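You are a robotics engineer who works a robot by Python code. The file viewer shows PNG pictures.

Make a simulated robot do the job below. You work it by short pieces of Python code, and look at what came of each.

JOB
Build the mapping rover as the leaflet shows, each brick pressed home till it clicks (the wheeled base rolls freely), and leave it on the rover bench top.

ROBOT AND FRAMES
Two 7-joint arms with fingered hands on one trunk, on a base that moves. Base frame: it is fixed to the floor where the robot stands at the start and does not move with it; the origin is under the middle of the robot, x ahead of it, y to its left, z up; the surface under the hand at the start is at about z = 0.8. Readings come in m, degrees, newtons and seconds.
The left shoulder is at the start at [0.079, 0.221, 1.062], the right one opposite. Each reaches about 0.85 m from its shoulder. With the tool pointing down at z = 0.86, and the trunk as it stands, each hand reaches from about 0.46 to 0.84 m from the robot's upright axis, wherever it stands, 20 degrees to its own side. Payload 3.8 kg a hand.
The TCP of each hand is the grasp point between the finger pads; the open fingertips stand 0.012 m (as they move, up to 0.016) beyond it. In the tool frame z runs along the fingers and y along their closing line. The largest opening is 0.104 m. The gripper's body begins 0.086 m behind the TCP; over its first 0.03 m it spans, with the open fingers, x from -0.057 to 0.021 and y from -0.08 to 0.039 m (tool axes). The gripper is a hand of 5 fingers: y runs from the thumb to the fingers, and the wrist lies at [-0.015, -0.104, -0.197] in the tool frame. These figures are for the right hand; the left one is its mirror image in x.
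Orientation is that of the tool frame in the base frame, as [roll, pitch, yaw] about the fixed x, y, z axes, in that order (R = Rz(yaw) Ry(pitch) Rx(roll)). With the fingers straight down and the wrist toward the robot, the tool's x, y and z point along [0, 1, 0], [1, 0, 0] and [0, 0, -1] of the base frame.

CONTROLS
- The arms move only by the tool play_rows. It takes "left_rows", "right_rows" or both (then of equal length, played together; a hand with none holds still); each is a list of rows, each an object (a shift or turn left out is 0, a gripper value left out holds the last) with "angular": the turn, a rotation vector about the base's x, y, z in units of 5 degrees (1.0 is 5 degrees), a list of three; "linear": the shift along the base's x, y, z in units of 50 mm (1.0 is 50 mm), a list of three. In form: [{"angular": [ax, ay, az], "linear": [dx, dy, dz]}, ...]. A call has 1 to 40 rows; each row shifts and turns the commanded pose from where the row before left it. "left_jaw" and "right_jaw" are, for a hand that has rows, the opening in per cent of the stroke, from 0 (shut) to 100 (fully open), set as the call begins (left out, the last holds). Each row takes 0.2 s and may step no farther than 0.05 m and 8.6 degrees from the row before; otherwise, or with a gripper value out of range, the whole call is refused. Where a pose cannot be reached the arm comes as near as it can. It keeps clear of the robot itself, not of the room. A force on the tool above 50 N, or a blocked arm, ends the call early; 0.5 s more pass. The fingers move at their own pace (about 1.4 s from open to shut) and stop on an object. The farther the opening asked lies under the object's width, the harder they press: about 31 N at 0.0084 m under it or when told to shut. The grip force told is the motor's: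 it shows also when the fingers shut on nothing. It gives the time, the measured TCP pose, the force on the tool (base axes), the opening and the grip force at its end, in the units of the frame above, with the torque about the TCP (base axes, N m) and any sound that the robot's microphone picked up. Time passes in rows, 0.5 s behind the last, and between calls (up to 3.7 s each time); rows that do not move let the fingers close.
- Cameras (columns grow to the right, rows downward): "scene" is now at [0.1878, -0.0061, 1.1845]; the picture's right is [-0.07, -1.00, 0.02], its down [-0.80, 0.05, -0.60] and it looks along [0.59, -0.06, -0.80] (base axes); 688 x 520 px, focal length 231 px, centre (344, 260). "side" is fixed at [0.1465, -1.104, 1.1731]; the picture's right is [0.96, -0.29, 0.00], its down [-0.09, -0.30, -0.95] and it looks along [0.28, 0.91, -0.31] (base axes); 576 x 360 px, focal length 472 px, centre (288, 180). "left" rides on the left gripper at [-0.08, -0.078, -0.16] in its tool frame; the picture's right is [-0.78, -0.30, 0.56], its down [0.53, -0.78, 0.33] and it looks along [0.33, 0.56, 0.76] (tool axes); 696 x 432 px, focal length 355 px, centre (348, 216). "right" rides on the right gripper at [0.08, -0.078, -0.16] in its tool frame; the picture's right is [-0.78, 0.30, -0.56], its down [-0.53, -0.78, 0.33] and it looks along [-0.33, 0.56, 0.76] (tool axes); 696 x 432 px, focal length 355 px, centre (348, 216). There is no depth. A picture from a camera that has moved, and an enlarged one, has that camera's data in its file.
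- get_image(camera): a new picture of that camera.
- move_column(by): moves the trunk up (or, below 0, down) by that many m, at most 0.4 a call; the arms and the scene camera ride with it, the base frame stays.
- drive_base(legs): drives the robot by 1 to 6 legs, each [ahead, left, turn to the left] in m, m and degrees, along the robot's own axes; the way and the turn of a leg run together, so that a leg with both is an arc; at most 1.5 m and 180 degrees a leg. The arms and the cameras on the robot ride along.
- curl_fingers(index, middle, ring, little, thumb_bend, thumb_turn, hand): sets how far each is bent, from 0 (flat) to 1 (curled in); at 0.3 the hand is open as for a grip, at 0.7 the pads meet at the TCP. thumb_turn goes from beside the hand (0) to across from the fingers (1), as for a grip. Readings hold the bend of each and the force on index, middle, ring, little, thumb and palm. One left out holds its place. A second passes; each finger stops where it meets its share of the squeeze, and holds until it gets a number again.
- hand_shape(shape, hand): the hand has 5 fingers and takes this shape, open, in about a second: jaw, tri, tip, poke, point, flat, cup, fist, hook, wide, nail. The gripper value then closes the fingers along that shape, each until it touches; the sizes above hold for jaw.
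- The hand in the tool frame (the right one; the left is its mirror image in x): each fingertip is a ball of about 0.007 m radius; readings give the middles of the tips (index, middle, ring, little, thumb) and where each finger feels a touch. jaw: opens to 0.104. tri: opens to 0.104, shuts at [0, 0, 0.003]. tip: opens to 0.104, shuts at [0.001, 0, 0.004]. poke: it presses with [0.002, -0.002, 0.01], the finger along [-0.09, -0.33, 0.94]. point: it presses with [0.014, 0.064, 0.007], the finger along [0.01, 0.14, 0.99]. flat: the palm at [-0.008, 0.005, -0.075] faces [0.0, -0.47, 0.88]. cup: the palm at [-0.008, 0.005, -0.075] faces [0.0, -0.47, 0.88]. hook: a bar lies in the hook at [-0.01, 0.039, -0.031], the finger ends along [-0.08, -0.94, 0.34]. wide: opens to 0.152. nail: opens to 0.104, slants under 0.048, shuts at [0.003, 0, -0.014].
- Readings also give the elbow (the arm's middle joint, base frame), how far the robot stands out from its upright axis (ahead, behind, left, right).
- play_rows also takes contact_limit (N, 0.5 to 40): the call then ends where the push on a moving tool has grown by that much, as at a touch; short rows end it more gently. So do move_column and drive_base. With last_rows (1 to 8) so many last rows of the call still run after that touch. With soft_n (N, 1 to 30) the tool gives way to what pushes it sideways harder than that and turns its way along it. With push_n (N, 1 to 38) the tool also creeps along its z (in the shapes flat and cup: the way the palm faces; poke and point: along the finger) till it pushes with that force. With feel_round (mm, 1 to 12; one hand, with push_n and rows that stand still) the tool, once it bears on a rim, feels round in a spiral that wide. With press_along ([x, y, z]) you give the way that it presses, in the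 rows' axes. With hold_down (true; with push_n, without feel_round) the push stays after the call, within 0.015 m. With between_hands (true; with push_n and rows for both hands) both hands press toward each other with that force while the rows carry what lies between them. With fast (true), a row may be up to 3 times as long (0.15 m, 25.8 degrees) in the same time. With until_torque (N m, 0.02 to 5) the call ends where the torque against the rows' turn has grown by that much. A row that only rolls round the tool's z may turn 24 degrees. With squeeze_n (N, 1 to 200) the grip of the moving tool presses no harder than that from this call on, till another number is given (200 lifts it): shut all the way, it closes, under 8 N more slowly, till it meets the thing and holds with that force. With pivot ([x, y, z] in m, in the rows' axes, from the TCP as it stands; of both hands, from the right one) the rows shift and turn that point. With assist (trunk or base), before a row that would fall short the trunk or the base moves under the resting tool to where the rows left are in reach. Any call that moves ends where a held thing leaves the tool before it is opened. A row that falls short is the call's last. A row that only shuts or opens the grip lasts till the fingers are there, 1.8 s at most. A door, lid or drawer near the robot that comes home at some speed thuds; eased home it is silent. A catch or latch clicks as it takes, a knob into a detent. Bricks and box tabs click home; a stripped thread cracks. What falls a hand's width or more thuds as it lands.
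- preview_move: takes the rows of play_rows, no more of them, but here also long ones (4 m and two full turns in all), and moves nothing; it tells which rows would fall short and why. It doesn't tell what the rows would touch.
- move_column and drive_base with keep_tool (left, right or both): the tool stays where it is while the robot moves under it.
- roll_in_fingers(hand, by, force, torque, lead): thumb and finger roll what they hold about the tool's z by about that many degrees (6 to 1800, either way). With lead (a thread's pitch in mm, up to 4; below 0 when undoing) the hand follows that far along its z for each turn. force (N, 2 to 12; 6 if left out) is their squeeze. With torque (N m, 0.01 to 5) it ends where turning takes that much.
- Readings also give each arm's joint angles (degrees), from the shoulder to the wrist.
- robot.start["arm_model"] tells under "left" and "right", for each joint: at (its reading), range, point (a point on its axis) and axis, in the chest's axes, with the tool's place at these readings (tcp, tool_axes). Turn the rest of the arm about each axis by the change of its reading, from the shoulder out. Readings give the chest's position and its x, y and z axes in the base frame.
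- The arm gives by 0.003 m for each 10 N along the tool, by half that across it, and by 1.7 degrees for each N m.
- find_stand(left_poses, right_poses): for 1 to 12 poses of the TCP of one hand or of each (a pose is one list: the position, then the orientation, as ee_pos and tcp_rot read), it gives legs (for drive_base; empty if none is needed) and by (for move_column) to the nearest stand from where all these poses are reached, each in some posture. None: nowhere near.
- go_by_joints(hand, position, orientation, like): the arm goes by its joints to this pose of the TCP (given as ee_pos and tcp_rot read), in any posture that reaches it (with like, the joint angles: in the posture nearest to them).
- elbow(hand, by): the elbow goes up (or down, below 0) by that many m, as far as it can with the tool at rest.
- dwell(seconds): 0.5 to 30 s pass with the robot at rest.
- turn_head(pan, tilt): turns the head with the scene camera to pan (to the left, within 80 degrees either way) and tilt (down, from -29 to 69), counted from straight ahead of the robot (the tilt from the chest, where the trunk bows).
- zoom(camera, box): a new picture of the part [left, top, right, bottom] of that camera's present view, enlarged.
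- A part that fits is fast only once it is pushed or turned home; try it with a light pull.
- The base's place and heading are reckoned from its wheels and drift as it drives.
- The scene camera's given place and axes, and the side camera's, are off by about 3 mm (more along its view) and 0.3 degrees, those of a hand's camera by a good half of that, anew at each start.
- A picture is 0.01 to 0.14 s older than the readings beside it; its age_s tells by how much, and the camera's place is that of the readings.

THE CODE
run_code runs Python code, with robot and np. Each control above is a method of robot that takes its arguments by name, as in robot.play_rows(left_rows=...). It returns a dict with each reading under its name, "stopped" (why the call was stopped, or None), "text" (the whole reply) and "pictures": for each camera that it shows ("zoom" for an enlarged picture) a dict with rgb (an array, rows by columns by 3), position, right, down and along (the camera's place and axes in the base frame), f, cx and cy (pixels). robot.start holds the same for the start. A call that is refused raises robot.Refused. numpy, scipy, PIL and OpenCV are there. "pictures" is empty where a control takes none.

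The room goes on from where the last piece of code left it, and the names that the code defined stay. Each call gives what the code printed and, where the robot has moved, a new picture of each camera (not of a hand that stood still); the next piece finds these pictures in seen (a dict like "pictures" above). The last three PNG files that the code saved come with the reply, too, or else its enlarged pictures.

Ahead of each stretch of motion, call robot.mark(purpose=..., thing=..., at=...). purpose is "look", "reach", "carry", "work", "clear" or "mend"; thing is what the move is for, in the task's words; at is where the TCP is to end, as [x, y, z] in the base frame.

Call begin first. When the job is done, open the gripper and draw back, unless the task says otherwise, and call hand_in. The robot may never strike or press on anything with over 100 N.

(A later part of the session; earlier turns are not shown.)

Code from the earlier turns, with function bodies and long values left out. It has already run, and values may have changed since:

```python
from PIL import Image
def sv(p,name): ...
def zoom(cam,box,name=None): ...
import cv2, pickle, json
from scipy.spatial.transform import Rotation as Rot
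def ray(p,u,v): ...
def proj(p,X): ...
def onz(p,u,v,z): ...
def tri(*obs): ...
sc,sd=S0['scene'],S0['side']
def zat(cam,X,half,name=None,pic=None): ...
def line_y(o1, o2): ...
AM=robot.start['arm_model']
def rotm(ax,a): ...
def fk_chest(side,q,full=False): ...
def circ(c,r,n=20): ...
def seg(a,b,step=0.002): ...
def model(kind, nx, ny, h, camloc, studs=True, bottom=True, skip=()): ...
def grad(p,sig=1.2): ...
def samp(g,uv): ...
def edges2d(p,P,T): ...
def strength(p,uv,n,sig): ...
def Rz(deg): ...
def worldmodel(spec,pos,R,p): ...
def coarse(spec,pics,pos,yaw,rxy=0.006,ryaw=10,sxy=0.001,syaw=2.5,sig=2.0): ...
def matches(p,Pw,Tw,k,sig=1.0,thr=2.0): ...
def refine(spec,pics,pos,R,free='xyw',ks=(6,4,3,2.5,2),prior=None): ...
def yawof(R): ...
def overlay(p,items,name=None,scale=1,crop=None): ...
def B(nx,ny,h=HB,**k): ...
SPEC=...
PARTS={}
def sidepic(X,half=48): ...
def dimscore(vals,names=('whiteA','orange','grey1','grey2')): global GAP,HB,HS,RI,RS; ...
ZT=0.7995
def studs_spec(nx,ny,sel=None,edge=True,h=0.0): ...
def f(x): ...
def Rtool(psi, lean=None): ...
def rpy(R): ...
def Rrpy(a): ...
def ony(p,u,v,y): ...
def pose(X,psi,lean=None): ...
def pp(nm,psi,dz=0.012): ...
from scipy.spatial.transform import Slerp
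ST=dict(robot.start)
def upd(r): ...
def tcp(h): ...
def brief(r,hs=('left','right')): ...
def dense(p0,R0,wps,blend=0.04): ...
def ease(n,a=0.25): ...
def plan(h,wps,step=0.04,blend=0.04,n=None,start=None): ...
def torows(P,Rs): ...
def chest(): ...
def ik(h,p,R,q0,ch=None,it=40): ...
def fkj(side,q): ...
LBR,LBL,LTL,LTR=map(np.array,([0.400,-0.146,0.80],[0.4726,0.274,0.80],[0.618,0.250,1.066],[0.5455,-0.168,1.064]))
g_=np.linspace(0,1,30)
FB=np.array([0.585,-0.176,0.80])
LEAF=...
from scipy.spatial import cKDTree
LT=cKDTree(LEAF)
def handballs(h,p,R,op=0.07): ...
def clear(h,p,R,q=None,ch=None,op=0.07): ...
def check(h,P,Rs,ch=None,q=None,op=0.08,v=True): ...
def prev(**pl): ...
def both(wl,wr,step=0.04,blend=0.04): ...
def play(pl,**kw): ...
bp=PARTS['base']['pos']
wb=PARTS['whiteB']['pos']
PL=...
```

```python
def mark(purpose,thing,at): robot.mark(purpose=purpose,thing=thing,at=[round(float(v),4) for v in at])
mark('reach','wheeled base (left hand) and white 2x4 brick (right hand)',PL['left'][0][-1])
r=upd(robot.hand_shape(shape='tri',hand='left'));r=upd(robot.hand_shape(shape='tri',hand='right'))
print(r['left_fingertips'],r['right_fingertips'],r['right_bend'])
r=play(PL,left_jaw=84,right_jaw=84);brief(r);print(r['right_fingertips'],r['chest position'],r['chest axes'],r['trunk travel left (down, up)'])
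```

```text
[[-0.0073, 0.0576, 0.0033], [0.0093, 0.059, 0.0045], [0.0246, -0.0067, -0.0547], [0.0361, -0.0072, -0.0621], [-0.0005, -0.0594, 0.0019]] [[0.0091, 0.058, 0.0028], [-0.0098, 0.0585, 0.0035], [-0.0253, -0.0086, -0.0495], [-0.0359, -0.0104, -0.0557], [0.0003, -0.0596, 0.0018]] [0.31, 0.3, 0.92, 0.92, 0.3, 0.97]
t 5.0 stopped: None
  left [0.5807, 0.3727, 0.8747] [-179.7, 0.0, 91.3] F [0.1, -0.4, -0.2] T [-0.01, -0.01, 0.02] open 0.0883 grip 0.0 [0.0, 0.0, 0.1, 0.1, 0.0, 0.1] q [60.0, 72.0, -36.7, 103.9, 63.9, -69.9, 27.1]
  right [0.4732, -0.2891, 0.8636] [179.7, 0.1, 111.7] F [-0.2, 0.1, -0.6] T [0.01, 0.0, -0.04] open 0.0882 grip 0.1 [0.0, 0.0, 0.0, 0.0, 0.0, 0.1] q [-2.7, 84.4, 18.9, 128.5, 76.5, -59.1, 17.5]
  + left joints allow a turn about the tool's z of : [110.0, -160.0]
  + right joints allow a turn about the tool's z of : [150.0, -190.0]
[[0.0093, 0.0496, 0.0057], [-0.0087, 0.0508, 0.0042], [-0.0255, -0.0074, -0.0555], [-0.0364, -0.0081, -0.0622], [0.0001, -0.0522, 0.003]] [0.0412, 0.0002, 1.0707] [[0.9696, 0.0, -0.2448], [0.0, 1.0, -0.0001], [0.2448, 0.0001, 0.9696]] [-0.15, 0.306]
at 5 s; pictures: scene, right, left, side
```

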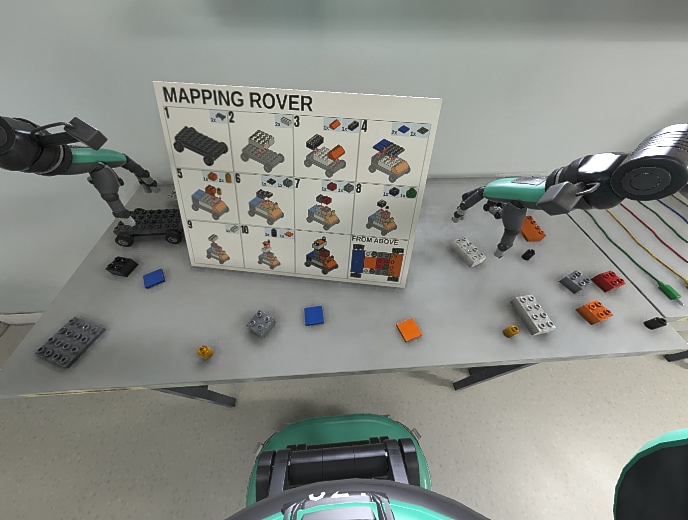

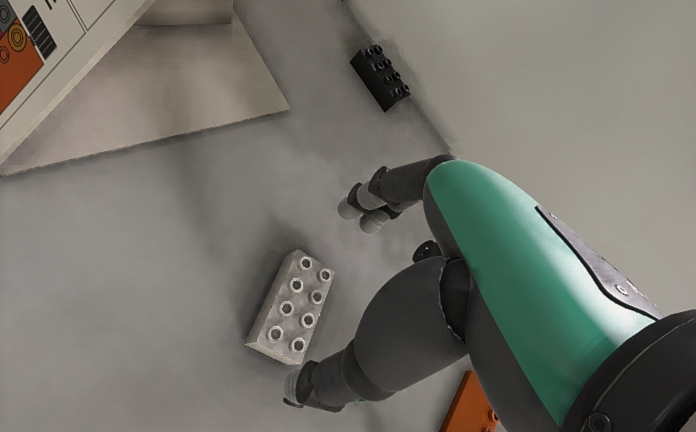

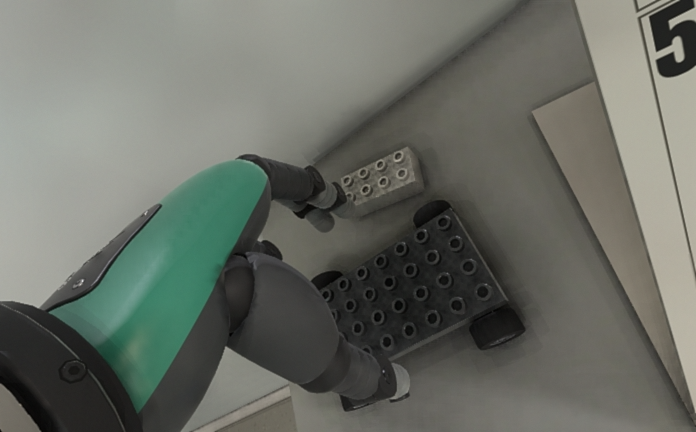

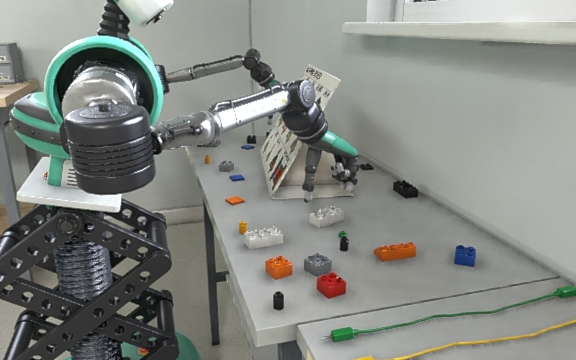

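```python
def pic(cam): return robot.get_image(camera=cam)['pictures'][cam]
def tilt(R): return np.degrees([np.arctan2(R[0,2],R[2,2]),np.arctan2(R[1,2],R[2,2])]).round(2)
pr=pic('right');plf=pic('left')
z1=zat('right',PARTS['whiteB']['pos']+[0,0,0.015],110,pic=pr)
pos,y,_=coarse(SPEC['w24'],[z1],PARTS['whiteB']['pos'],21.8,0.005,3,0.0007,1)
for fr in('xyw','xyzw','xyzrpw'):
    p_,R,inf=refine(SPEC['w24'],[z1],pos,Rz(y),fr);print('whiteB',fr,p_,yawof(R),tilt(R),inf['inl'],inf['med'],inf['sd'])
overlay(z1,[(SPEC['w24'],p_,R)],'a.png')
z2_=zat('left',PARTS['base']['pos'],160,pic=plf)
pos,y,_=coarse(studs_spec(8,4),[z2_],PARTS['base']['pos'],-88.5,0.005,3,0.0007,1)
for fr in('xyw','xyzw','xyzrpw'):
    p_,R,inf=refine(studs_spec(8,4),[z2_],pos,Rz(y),fr);print('base',fr,p_,yawof(R),tilt(R),inf['inl'],inf['med'],inf['sd'])
overlay(z2_,[(studs_spec(8,4),p_,R)],'b.png')
z3=zat('left',PARTS['whiteC']['pos']+[0,0,0.01],80,pic=plf)
pos,y,_=coarse(SPEC['w24'],[z3],PARTS['whiteC']['pos'],-102,0.006,10,0.001,2);p_,R,inf=refine(SPEC['w24'],[z3],pos,Rz(y),'xyzw');print('whiteC',p_,yawof(R),inf['inl'])
z4=zat('right',PARTS['black24']['pos']+[0,0,0.01],90,pic=pr)
pos,y,_=coarse(SPEC['w24'],[z4],PARTS['black24']['pos'],87,0.006,10,0.001,2);p_,R,inf=refine(SPEC['w24'],[z4],pos,Rz(y),'xyw');print('black24',p_,yawof(R),inf['inl'])
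overlay(z4,[(SPEC['w24'],p_,R)],'c.png')
print('wall',onz(pr,455,153,ZT),onz(pr,345,5,ZT),onz(plf,315,163,ZT),onz(plf,525,5,ZT))
print('foot',onz(pr,290,109,ZT),onz(pr,0,178,ZT),onz(plf,531,111,ZT),onz(pr,233,24,ZT+0.003))
```

```text
whiteB xyw [ 0.4667 -0.2901  0.7995] 21.483127598614004 [0. 0.] 0.77 0.26 [0.023  0.0181 0.0541]
whiteB xyzw [ 0.467  -0.2902  0.7988] 21.507496636003573 [0. 0.] 0.85 0.25 [0.0669 0.038  0.1488 0.0498]
whiteB xyzrpw [ 0.4671 -0.2903  0.7988] 21.56134038283411 [-0.18  0.05] 0.86 0.25 [0.0781 0.0518 0.1472 0.1194 0.1145 0.0598]
base xyw [0.5787 0.379  0.8285] -88.23769709947065 [0. 0.] 0.63 0.25 [0.0196 0.0197 0.0318]
base xyzw [0.5784 0.3788 0.8292] -88.24674091498345 [0. 0.] 0.7 0.25 [0.0388 0.0357 0.0967 0.0286]
base xyzrpw [0.5783 0.3787 0.8294] -88.3035056058432 [0.18 0.28] 0.71 0.25 [0.0502 0.0476 0.1158 0.0987 0.1138 0.0378]
whiteC [0.6755 0.3573 0.7966] -102.10620205004936 0.77
black24 [ 0.7013 -0.1894  0.7995] 87.23767370174832 0.54
wall [ 0.7499 -0.3054  0.7995] [ 0.7449 -0.0971  0.7995] [0.7486 0.4128 0.7995] [0.7478 0.1938 0.7995]
foot [ 0.581  -0.173   0.7995] [ 0.3956 -0.14    0.7995] [0.6608 0.2396 0.7995] [ 0.5858 -0.0916  0.8025]
at 5 s; pictures: a.png, b.png, c.png
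```

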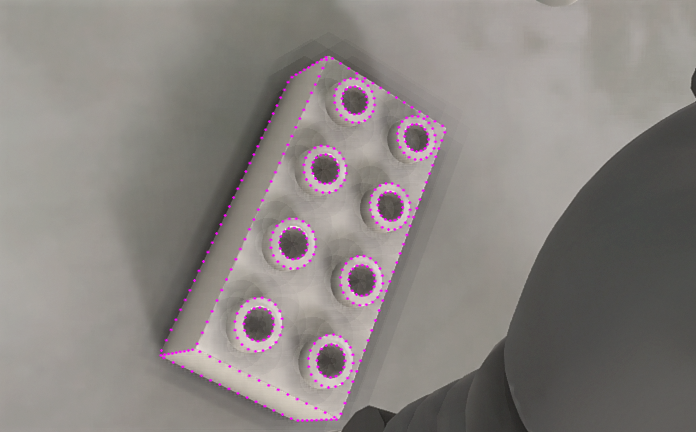

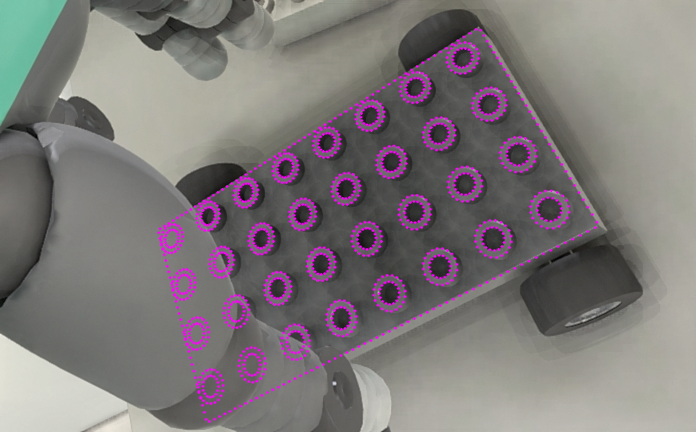

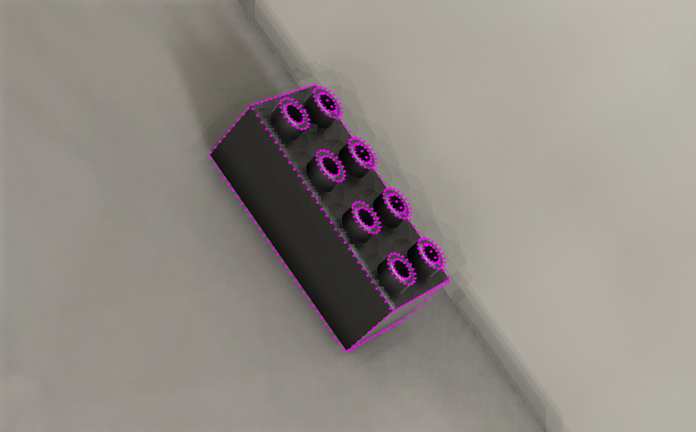

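```python
def tipsw(h):
    p,R=tcp(h);return np.array(ST[h+'_fingertips'])@R.T+p
def drawtips(p,h,name=None,r=0.007,idx=(0,1,4),T=None):
    im=np.ascontiguousarray(((np.asarray(p['rgb'])/255.)**0.75*255).astype(np.uint8))
    T=tipsw(h) if T is None else T
    for i in idx:
        X=T[i];o=np.array(p['position']);d=(X-o)/np.linalg.norm(X-o);a=np.cross(d,[0,0,1]);a/=np.linalg.norm(a);b=np.cross(d,a)
        for t in np.linspace(0,2*np.pi,40):
            u,v=proj(p,X+r*(a*np.cos(t)+b*np.sin(t)))-0.5;cv2.circle(im,(int(u*16),int(v*16)),12,(255,0,255),-1,cv2.LINE_AA,4)
    if name: Image.fromarray(im).save(name)
    return im
T=tipsw('right');TL=tipsw('left')
a1=zat('right',T[0],58,pic=pr);a2=zat('right',T[4],58,pic=pr);a3=zat('left',TL[0],58,pic=plf);a4=zat('left',TL[4],58,pic=plf)
Image.fromarray(np.vstack([np.hstack([drawtips(a1,'right'),drawtips(a2,'right')]),np.hstack([drawtips(a3,'left'),drawtips(a4,'left')])])).save('a.png')
ps=pic('scene');psd=pic('side')
s1=zat('scene',tcp('right')[0],57,pic=ps);s2=zat('scene',tcp('left')[0],57,pic=ps)
Image.fromarray(np.hstack([drawtips(s1,'right'),drawtips(s2,'left')])).save('b.png')
s3=zat('side',tcp('right')[0],48,pic=psd);Image.fromarray(cv2.resize(drawtips(s3,'right'),None,fx=2,fy=2)).save('c.png')
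p_,R,inf=refine(SPEC['w24'],[s1],PARTS['whiteB']['pos'],Rz(21.8),'xyw');print('whiteB in scene now',p_,yawof(R),inf['inl'])
print(ps['position'],ps['along'],ST['robot x, y, heading'])
```

```text
whiteB in scene now [ 0.472  -0.291   0.7995] 21.639799098598672 0.7
[ 0.1885 -0.006   1.1829] [ 0.5932 -0.0551 -0.8032] [-0.0018, 0.0033, 0.1]
at 5 s; pictures: a.png, b.png, c.png
```

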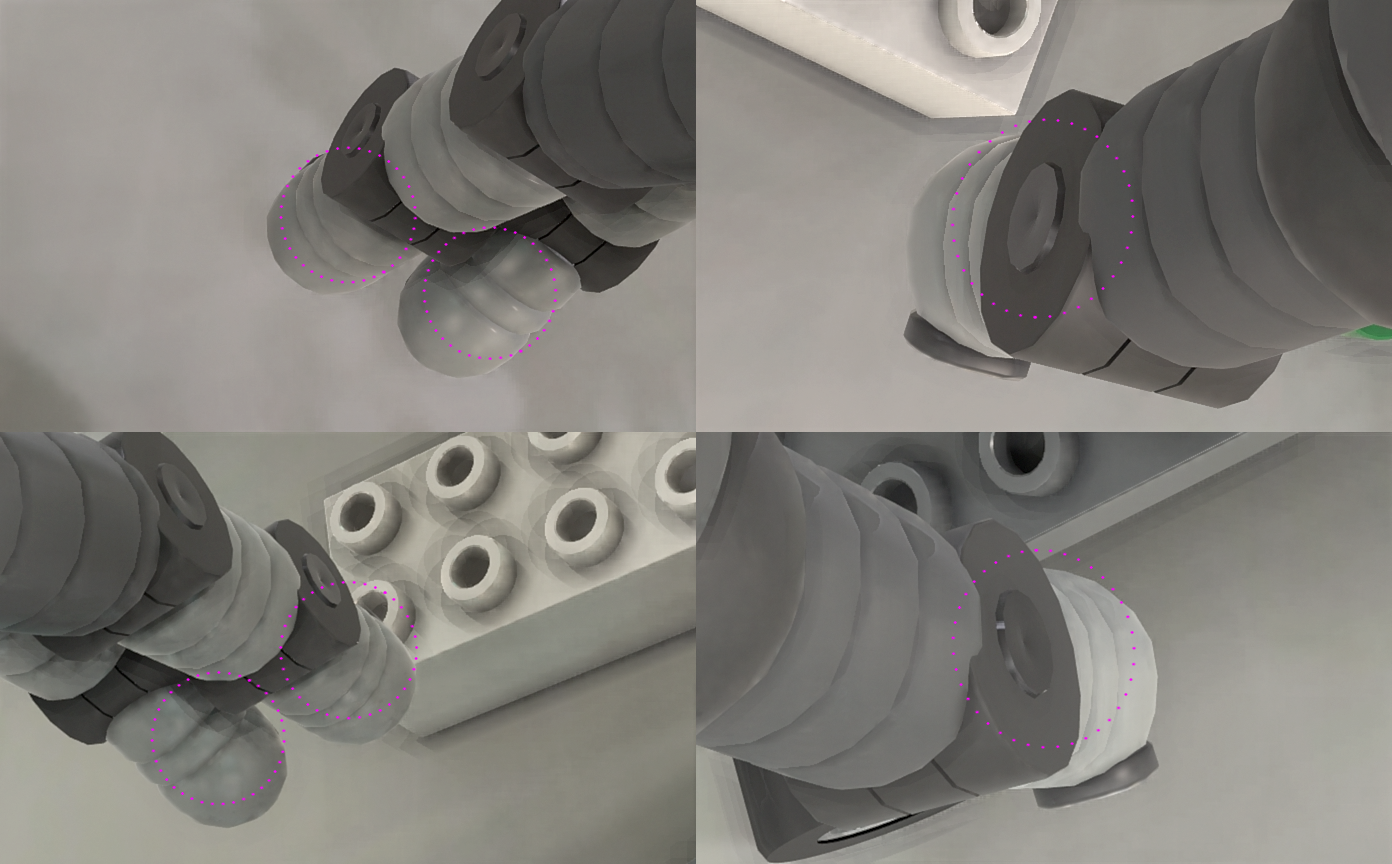

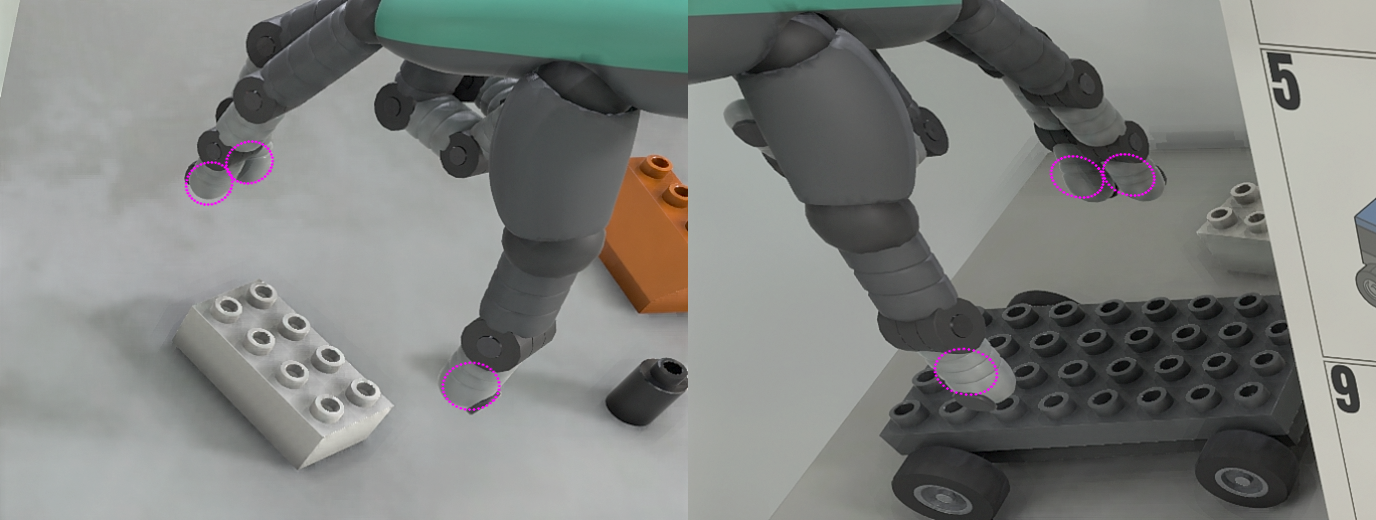

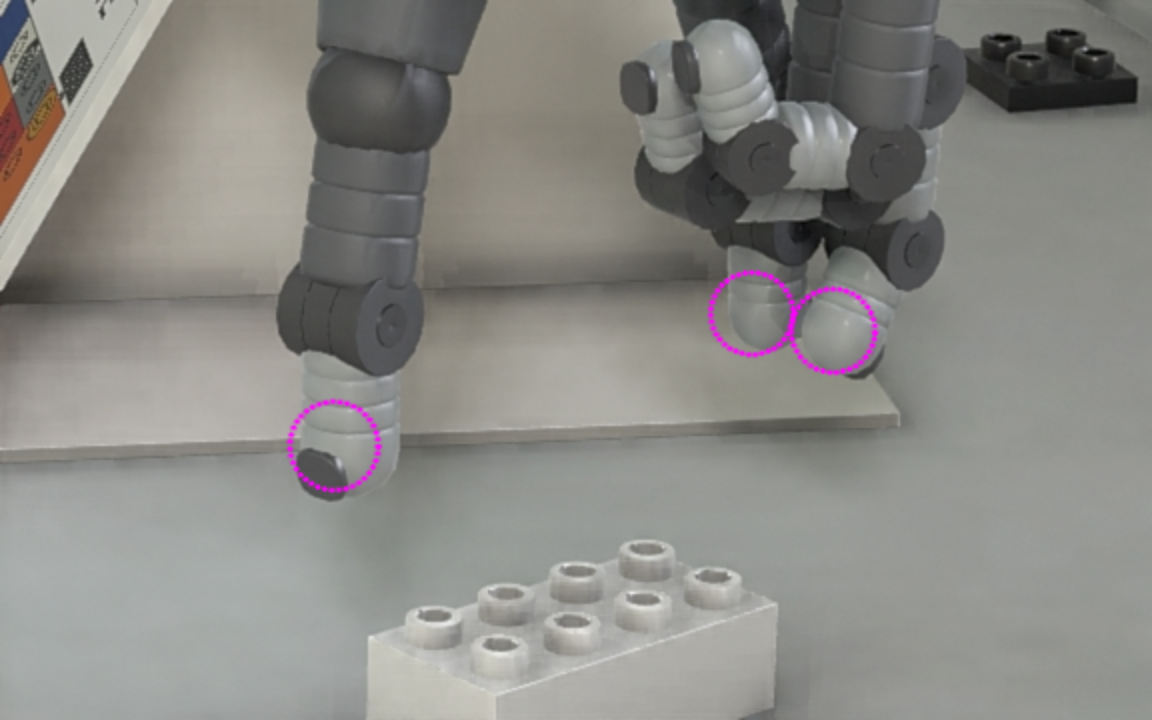

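```python
OBS=[]   # calibration records
def rec(name,cam,p,pos,R,inf,drive=0): OBS.append(dict(name=name,cam=cam,p={k:p[k] for k in('position','right','down','along','f','cx','cy')},pos=pos,R=R,M=[(m[1],m[2],m[3],m[4]) for m in inf['M']][0],drive=drive))
p_,R,inf=refine(SPEC['w24'],[z1],[0.467,-0.2902,0.7988],Rz(21.5),'xyzrpw');rec('whiteB','right',z1,p_,R,inf)
p_,R,inf=refine(studs_spec(8,4),[z2_],[0.5784,0.3788,0.8292],Rz(-88.25),'xyzrpw');rec('base','left',z2_,p_,R,inf)
PARTS['whiteC'].update(pos=np.array([0.675,0.356,ZT]),yaw=-102.1)
PL=both([([0.5795,0.3783,0.8315],Rtool(1.7))],[([0.4685,-0.2904,0.821],Rtool(21.6))],step=0.02)
mark('reach','wheeled base (left hand) and white 2x4 brick (right hand)',PL['left'][0][-1])
r=play(PL);brief(r)
Z=dict(linear=[0,0,0],angular=[0,0,0])
if not r['stopped']:
    r=upd(robot.play_rows(left_rows=[Z],right_rows=[Z],left_jaw=0,right_jaw=0,squeeze_n=25));brief(r);print(r['left_fingertips'],r['right_fingertips'])
```

```text
t 6.0 stopped: None
  left [0.5792, 0.3777, 0.8319] [179.7, 0.0, 91.9] F [-0.7, 0.2, -0.3] T [0.02, -0.02, 0.01] open 0.0883 grip 0.1 [0.0, 0.0, 0.0, 0.0, 0.0, 0.1] q [54.3, 73.4, -37.9, 103.9, 61.5, -62.7, 28.8]
  right [0.4688, -0.2911, 0.8226] [-179.8, -0.1, 111.6] F [-0.8, -0.2, 0.5] T [0.0, 0.02, 0.03] open 0.0882 grip 0.1 [0.0, 0.1, 0.0, 0.0, 0.0, 0.0] q [-5.6, 81.5, 15.1, 128.4, 70.6, -55.6, 17.2]
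  + left joints allow a turn about the tool's z of : [120.0, -170.0]
  + right joints allow a turn about the tool's z of : [150.0, -190.0]
t 7.8 stopped: None
  left [0.579, 0.3775, 0.8317] [179.7, 0.1, 91.7] F [-0.6, -0.1, -0.7] T [0.01, 0.01, -0.02] open 0.0595 grip 25.2 [4.1, 4.1, 0.1, 0.0, 8.2, 0.0] q [54.3, 73.4, -37.9, 103.9, 61.5, -62.8, 28.8]
  right [0.4685, -0.2908, 0.8222] [-179.8, -0.1, 111.6] F [0.6, 0.8, -0.6] T [0.02, -0.02, 0.0] open 0.0629 grip 0.8 [0.4, 0.1, 0.0, 0.1, 0.5, 0.0] q [-5.7, 81.4, 15.1, 128.5, 70.5, -55.7, 17.2]
  + left_mean force : [0.26, -0.15, 0.07]
  + left_touch : [[-0.0084, 0.0318, 0.0039], [0.0085, 0.0322, 0.0041], None, None, [0.0006, -0.0305, 0.0034]]
  + right_mean force : [0.05, -0.03, 0.08]
  + right_touch : [[0.0085, 0.0316, 0.0054], None, None, None, [-0.0002, -0.0328, 0.0033]]
  + left joints allow a turn about the tool's z of : [120.0, -170.0]
  + right joints allow a turn about the tool's z of : [150.0, -190.0]
[[-0.0089, 0.0367, 0.0037], [0.0095, 0.0372, 0.0041], [0.0249, -0.0075, -0.0556], [0.0369, -0.0081, -0.0633], [0.0001, -0.0373, 0.0034]] [[0.0076, 0.0371, 0.0041], [-0.0094, 0.0367, 0.0036], [-0.0255, -0.0074, -0.0555], [-0.0364, -0.0081, -0.0622], [-0.001, -0.0407, 0.003]]
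at 8 s; pictures: scene, right, left, side
```

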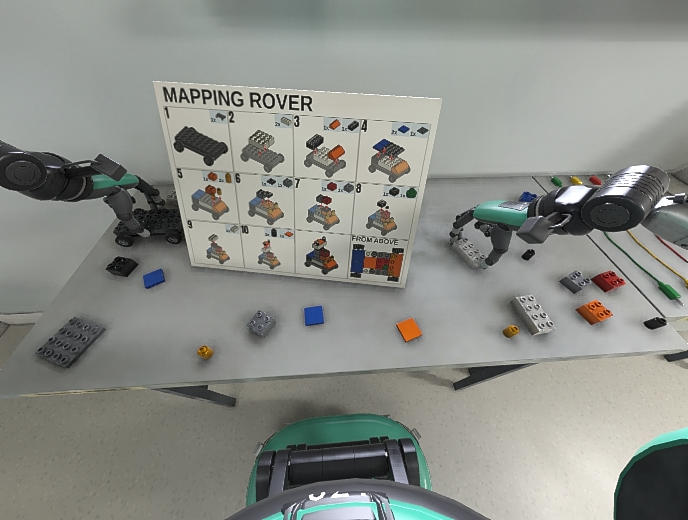

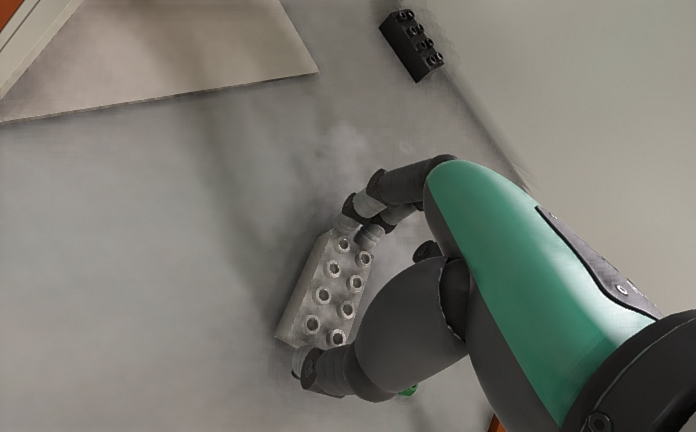

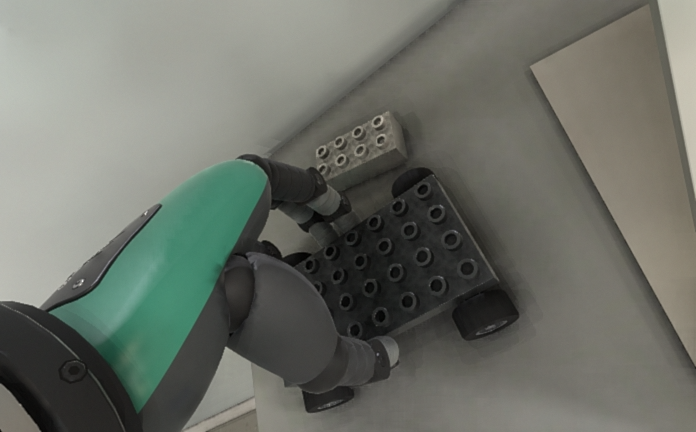

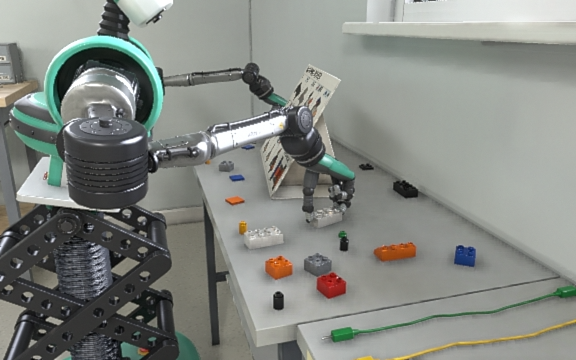

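```python
r=robot.get_image(camera='right');print(r.keys());
if 'right_opening' in r: upd(r);brief(r)
pr=r['pictures']['right'];plf=pic('left')
def intool(h,pos,R,p=None):
    t,Rt=tcp(h);return Rt.T@(pos-t),Rt.T@R
z1=zat('right',tcp('right')[0],120,pic=pr)
pos,y,_=coarse(SPEC['w24'],[z1],[0.467,-0.2902,0.799],21.5,0.004,4,0.0007,1)
p_,R,inf=refine(SPEC['w24'],[z1],pos,Rz(y),'xyzrpw');print('whiteB',p_,yawof(R),tilt(R),inf['inl'],inf['sd'],intool('right',p_,R)[0]);overlay(z1,[(SPEC['w24'],p_,R)],'a.png')
z2_=zat('left',tcp('left')[0]+[0,-0.01,0],170,pic=plf)
pos,y,_=coarse(studs_spec(8,4),[z2_],[0.5784,0.3788,0.8292],-88.3,0.004,3,0.0007,1)
p_,R,inf=refine(studs_spec(8,4),[z2_],pos,Rz(y),'xyzrpw');print('base',p_,yawof(R),tilt(R),inf['inl'],inf['sd'],intool('left',p_,R)[0]);overlay(z2_,[(studs_spec(8,4),p_,R)],'b.png')
s3=zat('side',tcp('right')[0],48,'c.png')
```

```text
dict_keys(['stopped', 'text', 'taken', 'pictures'])
whiteB [ 0.4652 -0.2912  0.7986] 20.783456603077408 [-0.27  0.18] 0.76 [0.1171 0.0533 0.1519 0.1263 0.1321 0.077 ] [ 0.0008 -0.0031  0.0237]
base [0.5797 0.3778 0.8297] -88.20913119450192 [-0.02  0.29] 0.61 [0.0541 0.041  0.0925 0.0909 0.0953 0.0419] [0.0003 0.0007 0.002 ]
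at 8 s; pictures: a.png, b.png, c.png
```

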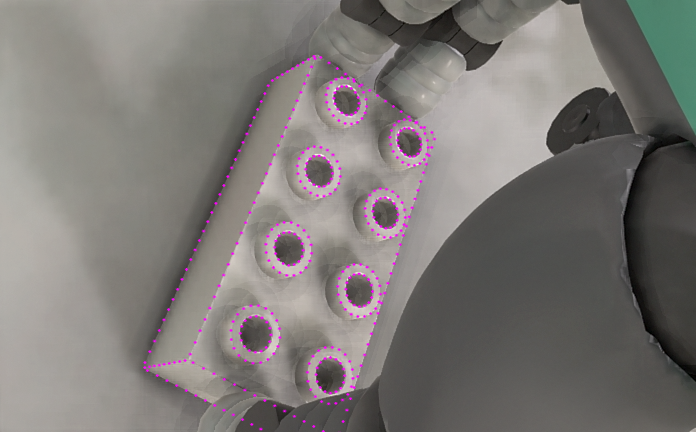

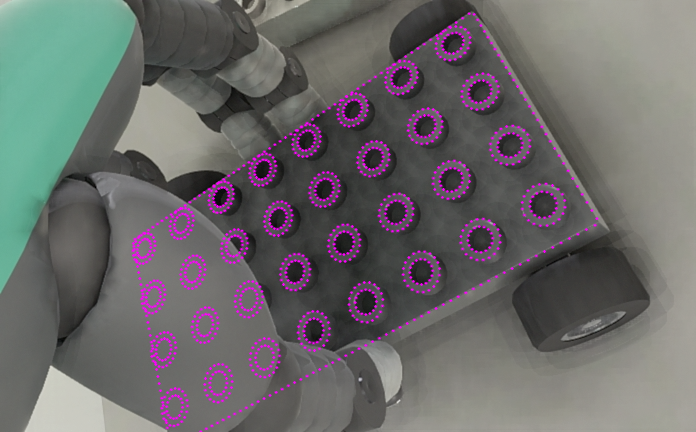

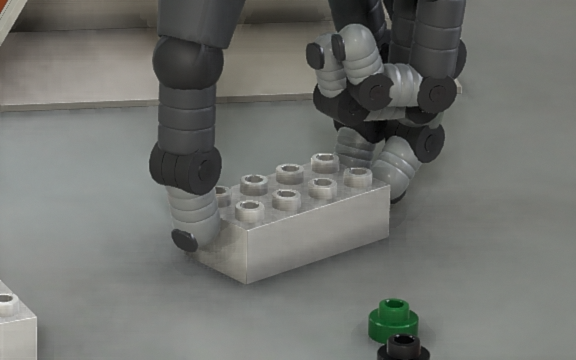

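```python
p,R=tcp('right')
mark('mend','white 2x4 brick',p+[0,0,-0.0055])
def row(d=(0,0,0),a=(0,0,0)): return dict(linear=(np.array(d,float)/0.05).tolist(),angular=(np.array(a,float)/5).tolist())
r=upd(robot.play_rows(right_rows=[Z,row([-0.0007,-0.0003,-0.003]),row([-0.0007,-0.0003,-0.0025])],right_jaw=70));brief(r,['right'])
r=upd(robot.play_rows(right_rows=[Z,Z,Z],right_jaw=0,squeeze_n=200));brief(r,['right']);print(r['right_fingertips'])
```

```text
t 9.4 stopped: None
  right [0.4671, -0.2914, 0.8171] [-179.8, -0.2, 111.6] F [-1.5, 0.1, 0.5] T [0.01, 0.02, 0.02] open 0.0736 grip 0.0 [0.0, 0.0, 0.0, 0.0, 0.0, 0.0] q [-6.4, 80.3, 15.2, 128.4, 69.7, -55.7, 16.7]
  + left_touch : [[-0.0085, 0.0318, 0.0041], [0.0081, 0.0316, 0.0041], None, None, [0.0006, -0.0313, 0.0023]]
  + right joints allow a turn about the tool's z of : [20.0, -190.0]
t 11.0 stopped: None
  right [0.4671, -0.2915, 0.8172] [-179.8, -0.1, 111.6] F [0.2, -0.5, 0.1] T [-0.04, 0.0, 0.03] open 0.0534 grip 31.1 [14.6, 14.9, 0.1, 0.0, 29.6, 0.0] q [-6.4, 80.3, 15.2, 128.4, 69.7, -55.7, 16.7]
  + left_mean force : [0.29, 0.0, 0.0]
  + left_touch : [[-0.0088, 0.0323, 0.0045], [0.0084, 0.0313, 0.004], None, None, [-0.0013, -0.0312, 0.0031]]
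  + right_mean force : [-0.05, 0.14, -0.29]
  + right_touch : [[0.0082, 0.0313, 0.0044], [-0.0093, 0.0305, 0.0043], None, None, [-0.0004, -0.0324, 0.0037]]
  + right joints allow a turn about the tool's z of : [20.0, -190.0]
[[0.008, 0.0358, 0.0043], [-0.0101, 0.0345, 0.0038], [-0.0249, -0.0074, -0.0593], [-0.0363, -0.0088, -0.0662], [0.0003, -0.0372, 0.0031]]
at 11 s; pictures: scene, right, left, side
```

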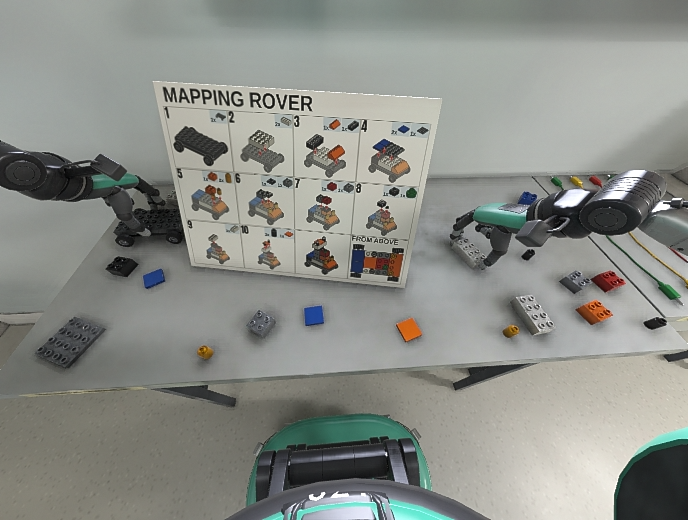

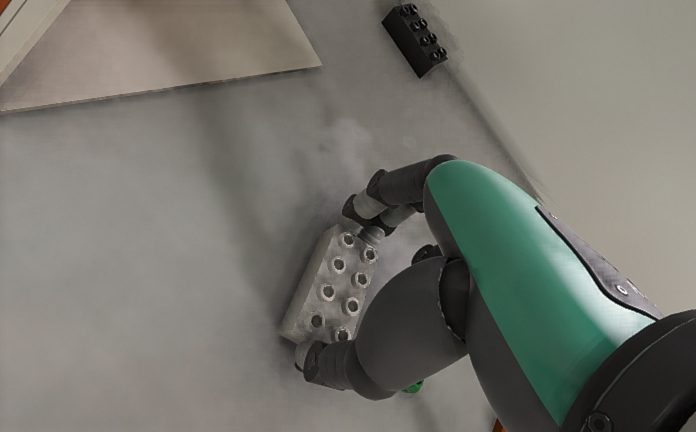

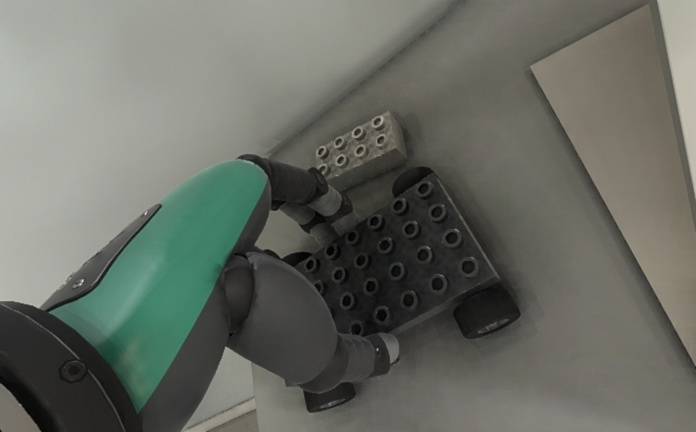

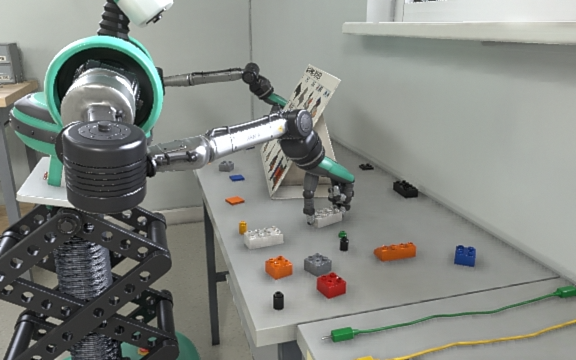

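```python
p,R=tcp('left');mark('carry','wheeled base and white 2x4 brick',p+[0,0,0.12])
r=upd(robot.move_column(by=0.12));brief(r);print(r['chest position'],r['chest axes'],r['trunk travel left (down, up)'],r['stands out'],r['head pan, tilt'])
```

```text
t 13.1 stopped: None
  left [0.5805, 0.3794, 0.9489] [179.7, -0.3, 91.6] F [0.2, 0.1, -0.7] T [0.0, 0.04, 0.03] open 0.0527 grip 24.9 [12.0, 12.6, 0.1, 0.1, 24.6, 0.0] q [42.9, 57.6, -27.7, 92.8, 52.3, -69.2, 19.8]
  right [0.4674, -0.2922, 0.9346] [-179.6, -0.2, 111.6] F [0.0, 0.2, -0.1] T [0.05, 0.0, 0.02] open 0.0492 grip 30.8 [15.8, 15.4, 0.0, 0.0, 31.3, 0.0] q [16.3, 70.3, -13.3, 119.0, 65.3, -61.9, 11.6]
  + left_touch : [[-0.0093, 0.0315, 0.0037], [0.0082, 0.0315, 0.004], None, None, [-0.001, -0.0308, 0.0028]]
  + right_touch : [[0.0098, 0.0309, 0.0034], [-0.0077, 0.0317, 0.0036], None, None, [-0.0002, -0.0332, 0.0031]]
[-0.0022, 0.0004, 1.1994] [[0.9956, 0.0, -0.0933], [0.0, 1.0, -0.0001], [0.0933, 0.0001, 0.9956]] [-0.27, 0.186] [0.648, 0.316, 0.535, 0.57] [-4.1, 39.3]
at 13 s; pictures: scene, right, left, side
```

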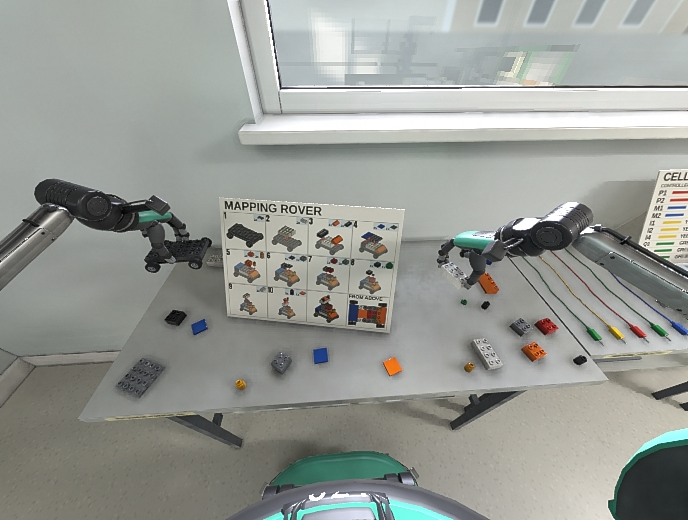

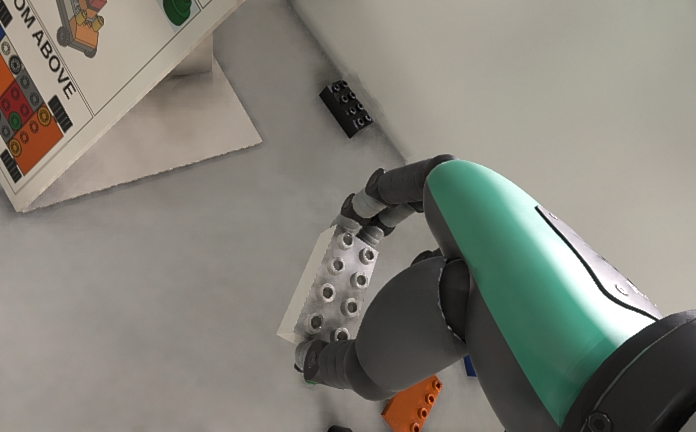

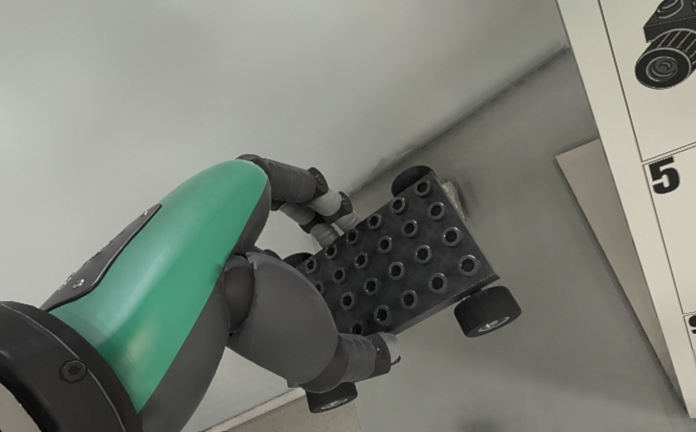

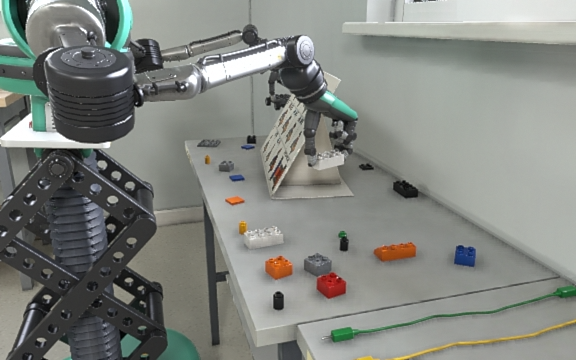

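```python
C1,CR1=chest()
def chat(x,y,hd=0,dz=0):
    # trunk model from the two measured heights (dz from the present one)
    pit=5.35-dz*(14.1-5.35)/0.12; c=np.array([-0.0022-dz*(0.0432/0.12),0,1.1994+dz*0.1283/0.12])
    return np.array([x,y,0])+Rz(hd)@c,Rz(hd)@Rot.from_euler('y',pit,degrees=True).as_matrix()
SITE=np.array([0.405,-0.245])
def wristd(h,X,R,ch):
    s=1 if h=='right' else -1
    w=np.array(X)+R@np.array([-0.015*s,-0.104,-0.197]);sh=ch[0]+ch[1]@np.array([0.0397,-0.2211*s,0]);return np.linalg.norm(w-sh)
jobs=[('right','whiteA',6.4),('right','slope',-1),('right','grey2',23.6),('right','red',13),('right','orange',16),('right','amber2',0),('right','blackr2',60),('right','blackr1',60),('right','green',30),('right','otile',18.5),('right','otile',108.5),('right','btile2',5.6),('right','btile2',95.6),
('left','plate',-22),('left','black22',-15),('left','btile1',30),('left','btile1',-60),('left','amber1',0),('left','grey1',-32)]
for stand in[(0,-0.1),(0,-0.15),(-0.05,-0.1),(0.05,-0.1)]:
    ch=chat(*stand);print(stand)
    out=[]
    for h,nm,psi in jobs+[('left','site',0),('left','siteH',0),('right','site',0),('right','site',90),('right','siteH',90),('right','siteH',0)]:
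        X=PARTS[nm]['pos']+[0,0,0.017] if nm in PARTS else np.r_[SITE,0.832 if nm=='site' else 0.98]
        q,e=ik(h,X,Rtool(psi),ST[h+'_joint angles'],ch,it=120)
        out.append(f"{h[0]}:{nm}@{psi} d={wristd(h,X,Rtool(psi),ch):.2f} e={e*1000:.0f} {q.round(0).astype(int).tolist()}")
    print('\n'.join('   '+o for o in out))
```

```text
(0, -0.1)
   r:whiteA@6.4 d=0.27 e=0 [-35, 77, -1, 140, 16, -51, 62]
   r:slope@-1 d=0.46 e=0 [19, 55, -22, 97, 42, -55, 24]
   r:grey2@23.6 d=0.38 e=0 [-35, 64, 20, 116, 69, -43, -12]
   r:red@13 d=0.40 e=0 [-1, 106, -40, 111, 73, -5, 20]
   r:orange@16 d=0.32 e=0 [30, 106, -71, 129, 25, -14, 59]
   r:amber2@0 d=0.24 e=8 [-11, 68, -31, 144, 4, -67, 70]
   r:blackr2@60 d=0.44 e=0 [-32, 48, 36, 101, 93, -79, -78]
   r:blackr1@60 d=0.46 e=0 [17, 61, -21, 95, 90, -61, -54]
   r:green@30 d=0.41 e=0 [15, 59, -25, 108, 58, -51, -3]
   r:otile@18.5 d=0.30 e=0 [14, 36, -57, 134, 0, -81, 48]
   r:otile@108.5 d=0.39 e=0 [31, 38, -51, 114, 74, -77, -55]
   r:btile2@5.6 d=0.43 e=0 [31, 3, -72, 104, -8, -95, 66]
   r:btile2@95.6 d=0.46 e=0 [42, 13, -63, 96, 58, -69, -32]
   l:plate@-22 d=0.44 e=0 [38, 106, -78, 101, 155, -20, -79]
   l:black22@-15 d=0.50 e=0 [6, 77, -18, 85, 94, -37, -26]
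   l:btile1@30 d=0.40 e=0 [1, 79, -21, 112, 32, -55, 74]
   l:btile1@-60 d=0.51 e=0 [16, 68, -19, 80, 106, -65, -74]
   l:amber1@0 d=0.26 e=0 [-9, 105, -38, 143, 0, -43, 102]
   l:grey1@-32 d=0.29 e=0 [-7, 81, -25, 135, 36, -38, 32]
   l:site@0 d=0.47 e=0 [44, -1, -74, 93, 1, -95, 74]
   l:siteH@0 d=0.44 e=0 [69, -2, -74, 101, 27, -109, 82]
   r:site@0 d=0.32 e=0 [15, 45, -39, 130, 11, -80, 54]
   r:site@90 d=0.42 e=0 [29, 48, -37, 107, 83, -73, -56]
   r:siteH@90 d=0.38 e=0 [43, 50, -31, 115, 93, -87, -42]
   r:siteH@0 d=0.27 e=0 [38, 48, -37, 140, 34, -101, 57]
(0, -0.15)
   r:whiteA@6.4 d=0.26 e=0 [-13, 65, -23, 141, 12, -63, 57]
   r:slope@-1 d=0.44 e=0 [22, 51, -26, 101, 35, -60, 30]
   r:grey2@23.6 d=0.35 e=0 [-33, 73, 12, 122, 58, -38, 7]
   r:red@13 d=0.37 e=0 [-36, 60, 22, 118, 58, -45, 2]
   r:orange@16 d=0.30 e=0 [17, 103, -58, 134, 15, -24, 72]
   r:amber2@0 d=0.25 e=1 [-1, 56, -43, 144, -2, -78, 66]
   r:blackr2@60 d=0.40 e=0 [26, 106, -65, 110, 149, -33, -99]
   r:blackr1@60 d=0.45 e=0 [20, 58, -26, 100, 84, -60, -46]
   r:green@30 d=0.40 e=0 [19, 54, -30, 110, 50, -55, 5]
   r:otile@18.5 d=0.32 e=0 [20, 27, -64, 129, -3, -85, 51]
   r:otile@108.5 d=0.40 e=0 [35, 30, -56, 111, 70, -76, -50]
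   r:btile2@5.6 d=0.47 e=0 [34, -6, -74, 94, -8, -94, 68]
   r:btile2@95.6 d=0.49 e=0 [45, 5, -66, 88, 56, -68, -30]
   l:plate@-22 d=0.48 e=0 [51, 103, -88, 90, 154, -29, -82]
   l:black22@-15 d=0.53 e=0 [10, 73, -16, 74, 100, -43, -39]
   l:btile1@30 d=0.42 e=0 [-3, 85, -19, 106, 38, -46, 72]
   l:btile1@-60 d=0.55 e=0 [21, 66, -18, 69, 106, -72, -82]
   l:amber1@0 d=0.28 e=0 [23, 107, -70, 138, 1, -32, 95]
   l:grey1@-32 d=0.31 e=0 [-5, 97, -31, 132, 37, -22, 39]
   l:site@0 d=0.43 e=0 [42, 8, -71, 103, 2, -95, 72]
   l:siteH@0 d=0.40 e=0 [59, 4, -66, 111, 19, -113, 73]
   r:site@0 d=0.33 e=0 [20, 37, -47, 127, 6, -86, 56]
   r:site@90 d=0.42 e=0 [33, 43, -42, 107, 77, -73, -50]
   r:siteH@90 d=0.38 e=0 [47, 43, -36, 115, 87, -87, -36]
   r:siteH@0 d=0.29 e=0 [44, 37, -45, 137, 28, -107, 60]
(-0.05, -0.1)
   r:whiteA@6.4 d=0.31 e=0 [-12, 67, -15, 132, 25, -55, 48]
   r:slope@-1 d=0.50 e=0 [31, 47, -27, 85, 42, -56, 17]
   r:grey2@23.6 d=0.42 e=0 [-11, 78, -7, 108, 75, -35, -6]
   r:red@13 d=0.43 e=0 [-29, 79, 11, 103, 77, -32, -2]
   r:orange@16 d=0.36 e=0 [-38, 61, 22, 122, 57, -44, 3]
   r:amber2@0 d=0.28 e=0 [-4, 59, -28, 138, 11, -69, 59]
   r:blackr2@60 d=0.47 e=0 [44, 96, -74, 94, 140, -46, -93]
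   r:blackr1@60 d=0.51 e=0 [30, 53, -26, 83, 87, -67, -57]
   r:green@30 d=0.46 e=0 [26, 51, -29, 97, 59, -55, -8]
   r:otile@18.5 d=0.33 e=0 [20, 33, -53, 127, 6, -79, 45]
   r:otile@108.5 d=0.43 e=0 [37, 34, -51, 104, 77, -78, -59]
   r:btile2@5.6 d=0.46 e=0 [36, 2, -68, 97, -4, -90, 63]
   r:btile2@95.6 d=0.50 e=0 [47, 10, -61, 85, 63, -69, -39]
   l:plate@-22 d=0.47 e=0 [26, 100, -61, 94, 145, -22, -67]
   l:black22@-15 d=0.53 e=0 [24, 64, -23, 73, 84, -48, -29]
   l:btile1@30 d=0.44 e=0 [15, 66, -25, 102, 31, -61, 62]
   l:btile1@-60 d=0.55 e=0 [33, 58, -25, 67, 97, -72, -75]
   l:amber1@0 d=0.29 e=0 [-14, 95, -24, 136, 15, -44, 84]
   l:grey1@-32 d=0.33 e=0 [6, 70, -30, 127, 46, -45, 18]
   l:site@0 d=0.50 e=0 [47, -3, -69, 85, 3, -89, 69]
   l:siteH@0 d=0.47 e=0 [63, -5, -65, 93, 18, -106, 69]
   r:site@0 d=0.36 e=0 [22, 40, -39, 121, 14, -79, 49]
   r:site@90 d=0.46 e=0 [38, 42, -39, 95, 83, -76, -60]
   r:siteH@90 d=0.43 e=0 [50, 44, -34, 103, 91, -90, -47]
   r:siteH@0 d=0.32 e=0 [42, 43, -37, 130, 33, -99, 51]
(0.05, -0.1)
   r:whiteA@6.4 d=0.24 e=15 [-7, 97, -41, 144, -1, -46, 91]
   r:slope@-1 d=0.41 e=0 [6, 63, -16, 108, 42, -52, 31]
   r:grey2@23.6 d=0.35 e=0 [19, 106, -60, 124, 55, -7, 26]
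   r:red@13 d=0.37 e=0 [22, 109, -66, 118, 51, -3, 37]
   r:orange@16 d=0.30 e=0 [-64, 45, 39, 134, 59, -40, -8]
   r:amber2@0 d=0.21 e=41 [-6, 75, -47, 144, -6, -66, 83]
   r:blackr2@60 d=0.42 e=0 [-40, 41, 45, 107, 93, -82, -81]
   r:blackr1@60 d=0.42 e=0 [0, 71, -13, 105, 96, -53, -54]
   r:green@30 d=0.37 e=0 [1, 67, -18, 118, 57, -45, 4]
   r:otile@18.5 d=0.27 e=0 [9, 39, -62, 140, -8, -83, 52]
   r:otile@108.5 d=0.35 e=0 [25, 42, -51, 124, 69, -75, -50]
   r:btile2@5.6 d=0.41 e=0 [28, 4, -77, 110, -12, -99, 70]
   r:btile2@95.6 d=0.42 e=0 [38, 16, -65, 106, 53, -70, -26]
   l:plate@-22 d=0.42 e=0 [59, 113, -99, 106, 149, -22, -80]
   l:black22@-15 d=0.47 e=0 [4, 96, -35, 94, 122, -19, -38]
   l:btile1@30 d=0.36 e=0 [-6, 98, -27, 120, 27, -46, 97]
   l:btile1@-60 d=0.48 e=0 [-7, 83, -12, 90, 123, -52, -80]
   l:amber1@0 d=0.23 e=22 [18, 105, -74, 144, -12, -41, 103]
   l:grey1@-32 d=0.26 e=0 [-23, 98, -20, 142, 12, -31, 63]
   l:site@0 d=0.44 e=0 [41, 0, -78, 100, -1, -100, 78]
   l:siteH@0 d=0.41 e=0 [77, -1, -82, 109, 37, -111, 95]
   r:site@0 d=0.28 e=0 [8, 50, -40, 138, 7, -81, 59]
   r:site@90 d=0.37 e=0 [21, 55, -34, 118, 82, -69, -53]
   r:siteH@90 d=0.33 e=0 [35, 58, -26, 126, 95, -83, -38]
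   r:siteH@0 d=0.22 e=24 [45, 54, -45, 144, 39, -101, 66]
at 13 s; pictures: none, as the robot has not moved
```

```python
mark('carry','wheeled base',tcp('left')[0])
r=upd(robot.drive_base(legs=[[-0.04,-0.12,0]],keep_tool='left'));brief(r);print(r['robot x, y, heading'],r['chest position'],r['chest axes'])
plf=r['pictures']['left'] if 'left' in r['pictures'] else pic('left')
```

```text
t 16.6 stopped: None
  left [0.5797, 0.3812, 0.952] [179.5, -0.3, 91.7] F [-0.9, -0.7, -0.6] T [-0.01, 0.02, 0.04] open 0.0525 grip 25.0 [12.0, 12.9, 0.0, 0.1, 24.7, 0.0] q [54.4, 52.8, -26.4, 63.3, 58.7, -65.4, -5.7]
  right [0.4251, -0.411, 0.9352] [-179.6, -0.2, 111.6] F [-0.1, -0.2, -0.6] T [0.0, 0.02, -0.02] open 0.0492 grip 31.1 [15.8, 15.3, 0.1, 0.0, 31.2, 0.0] q [16.2, 70.4, -13.2, 119.2, 65.3, -61.9, 11.8]
  + left_touch : [[-0.0091, 0.0319, 0.0046], [0.0092, 0.0323, 0.0037], None, None, [-0.0012, -0.0308, 0.0027]]
  + right_touch : [[0.0083, 0.0307, 0.0043], [-0.0084, 0.0312, 0.0038], None, None, [0.0, -0.0331, 0.002]]
[-0.0421, -0.119, -0.0] [-0.0432, -0.1186, 1.1997] [[0.9957, 0.0005, -0.0927], [-0.0005, 1.0, 0.0], [0.0927, 0.0001, 0.9957]]
at 17 s; pictures: scene, right, side
```

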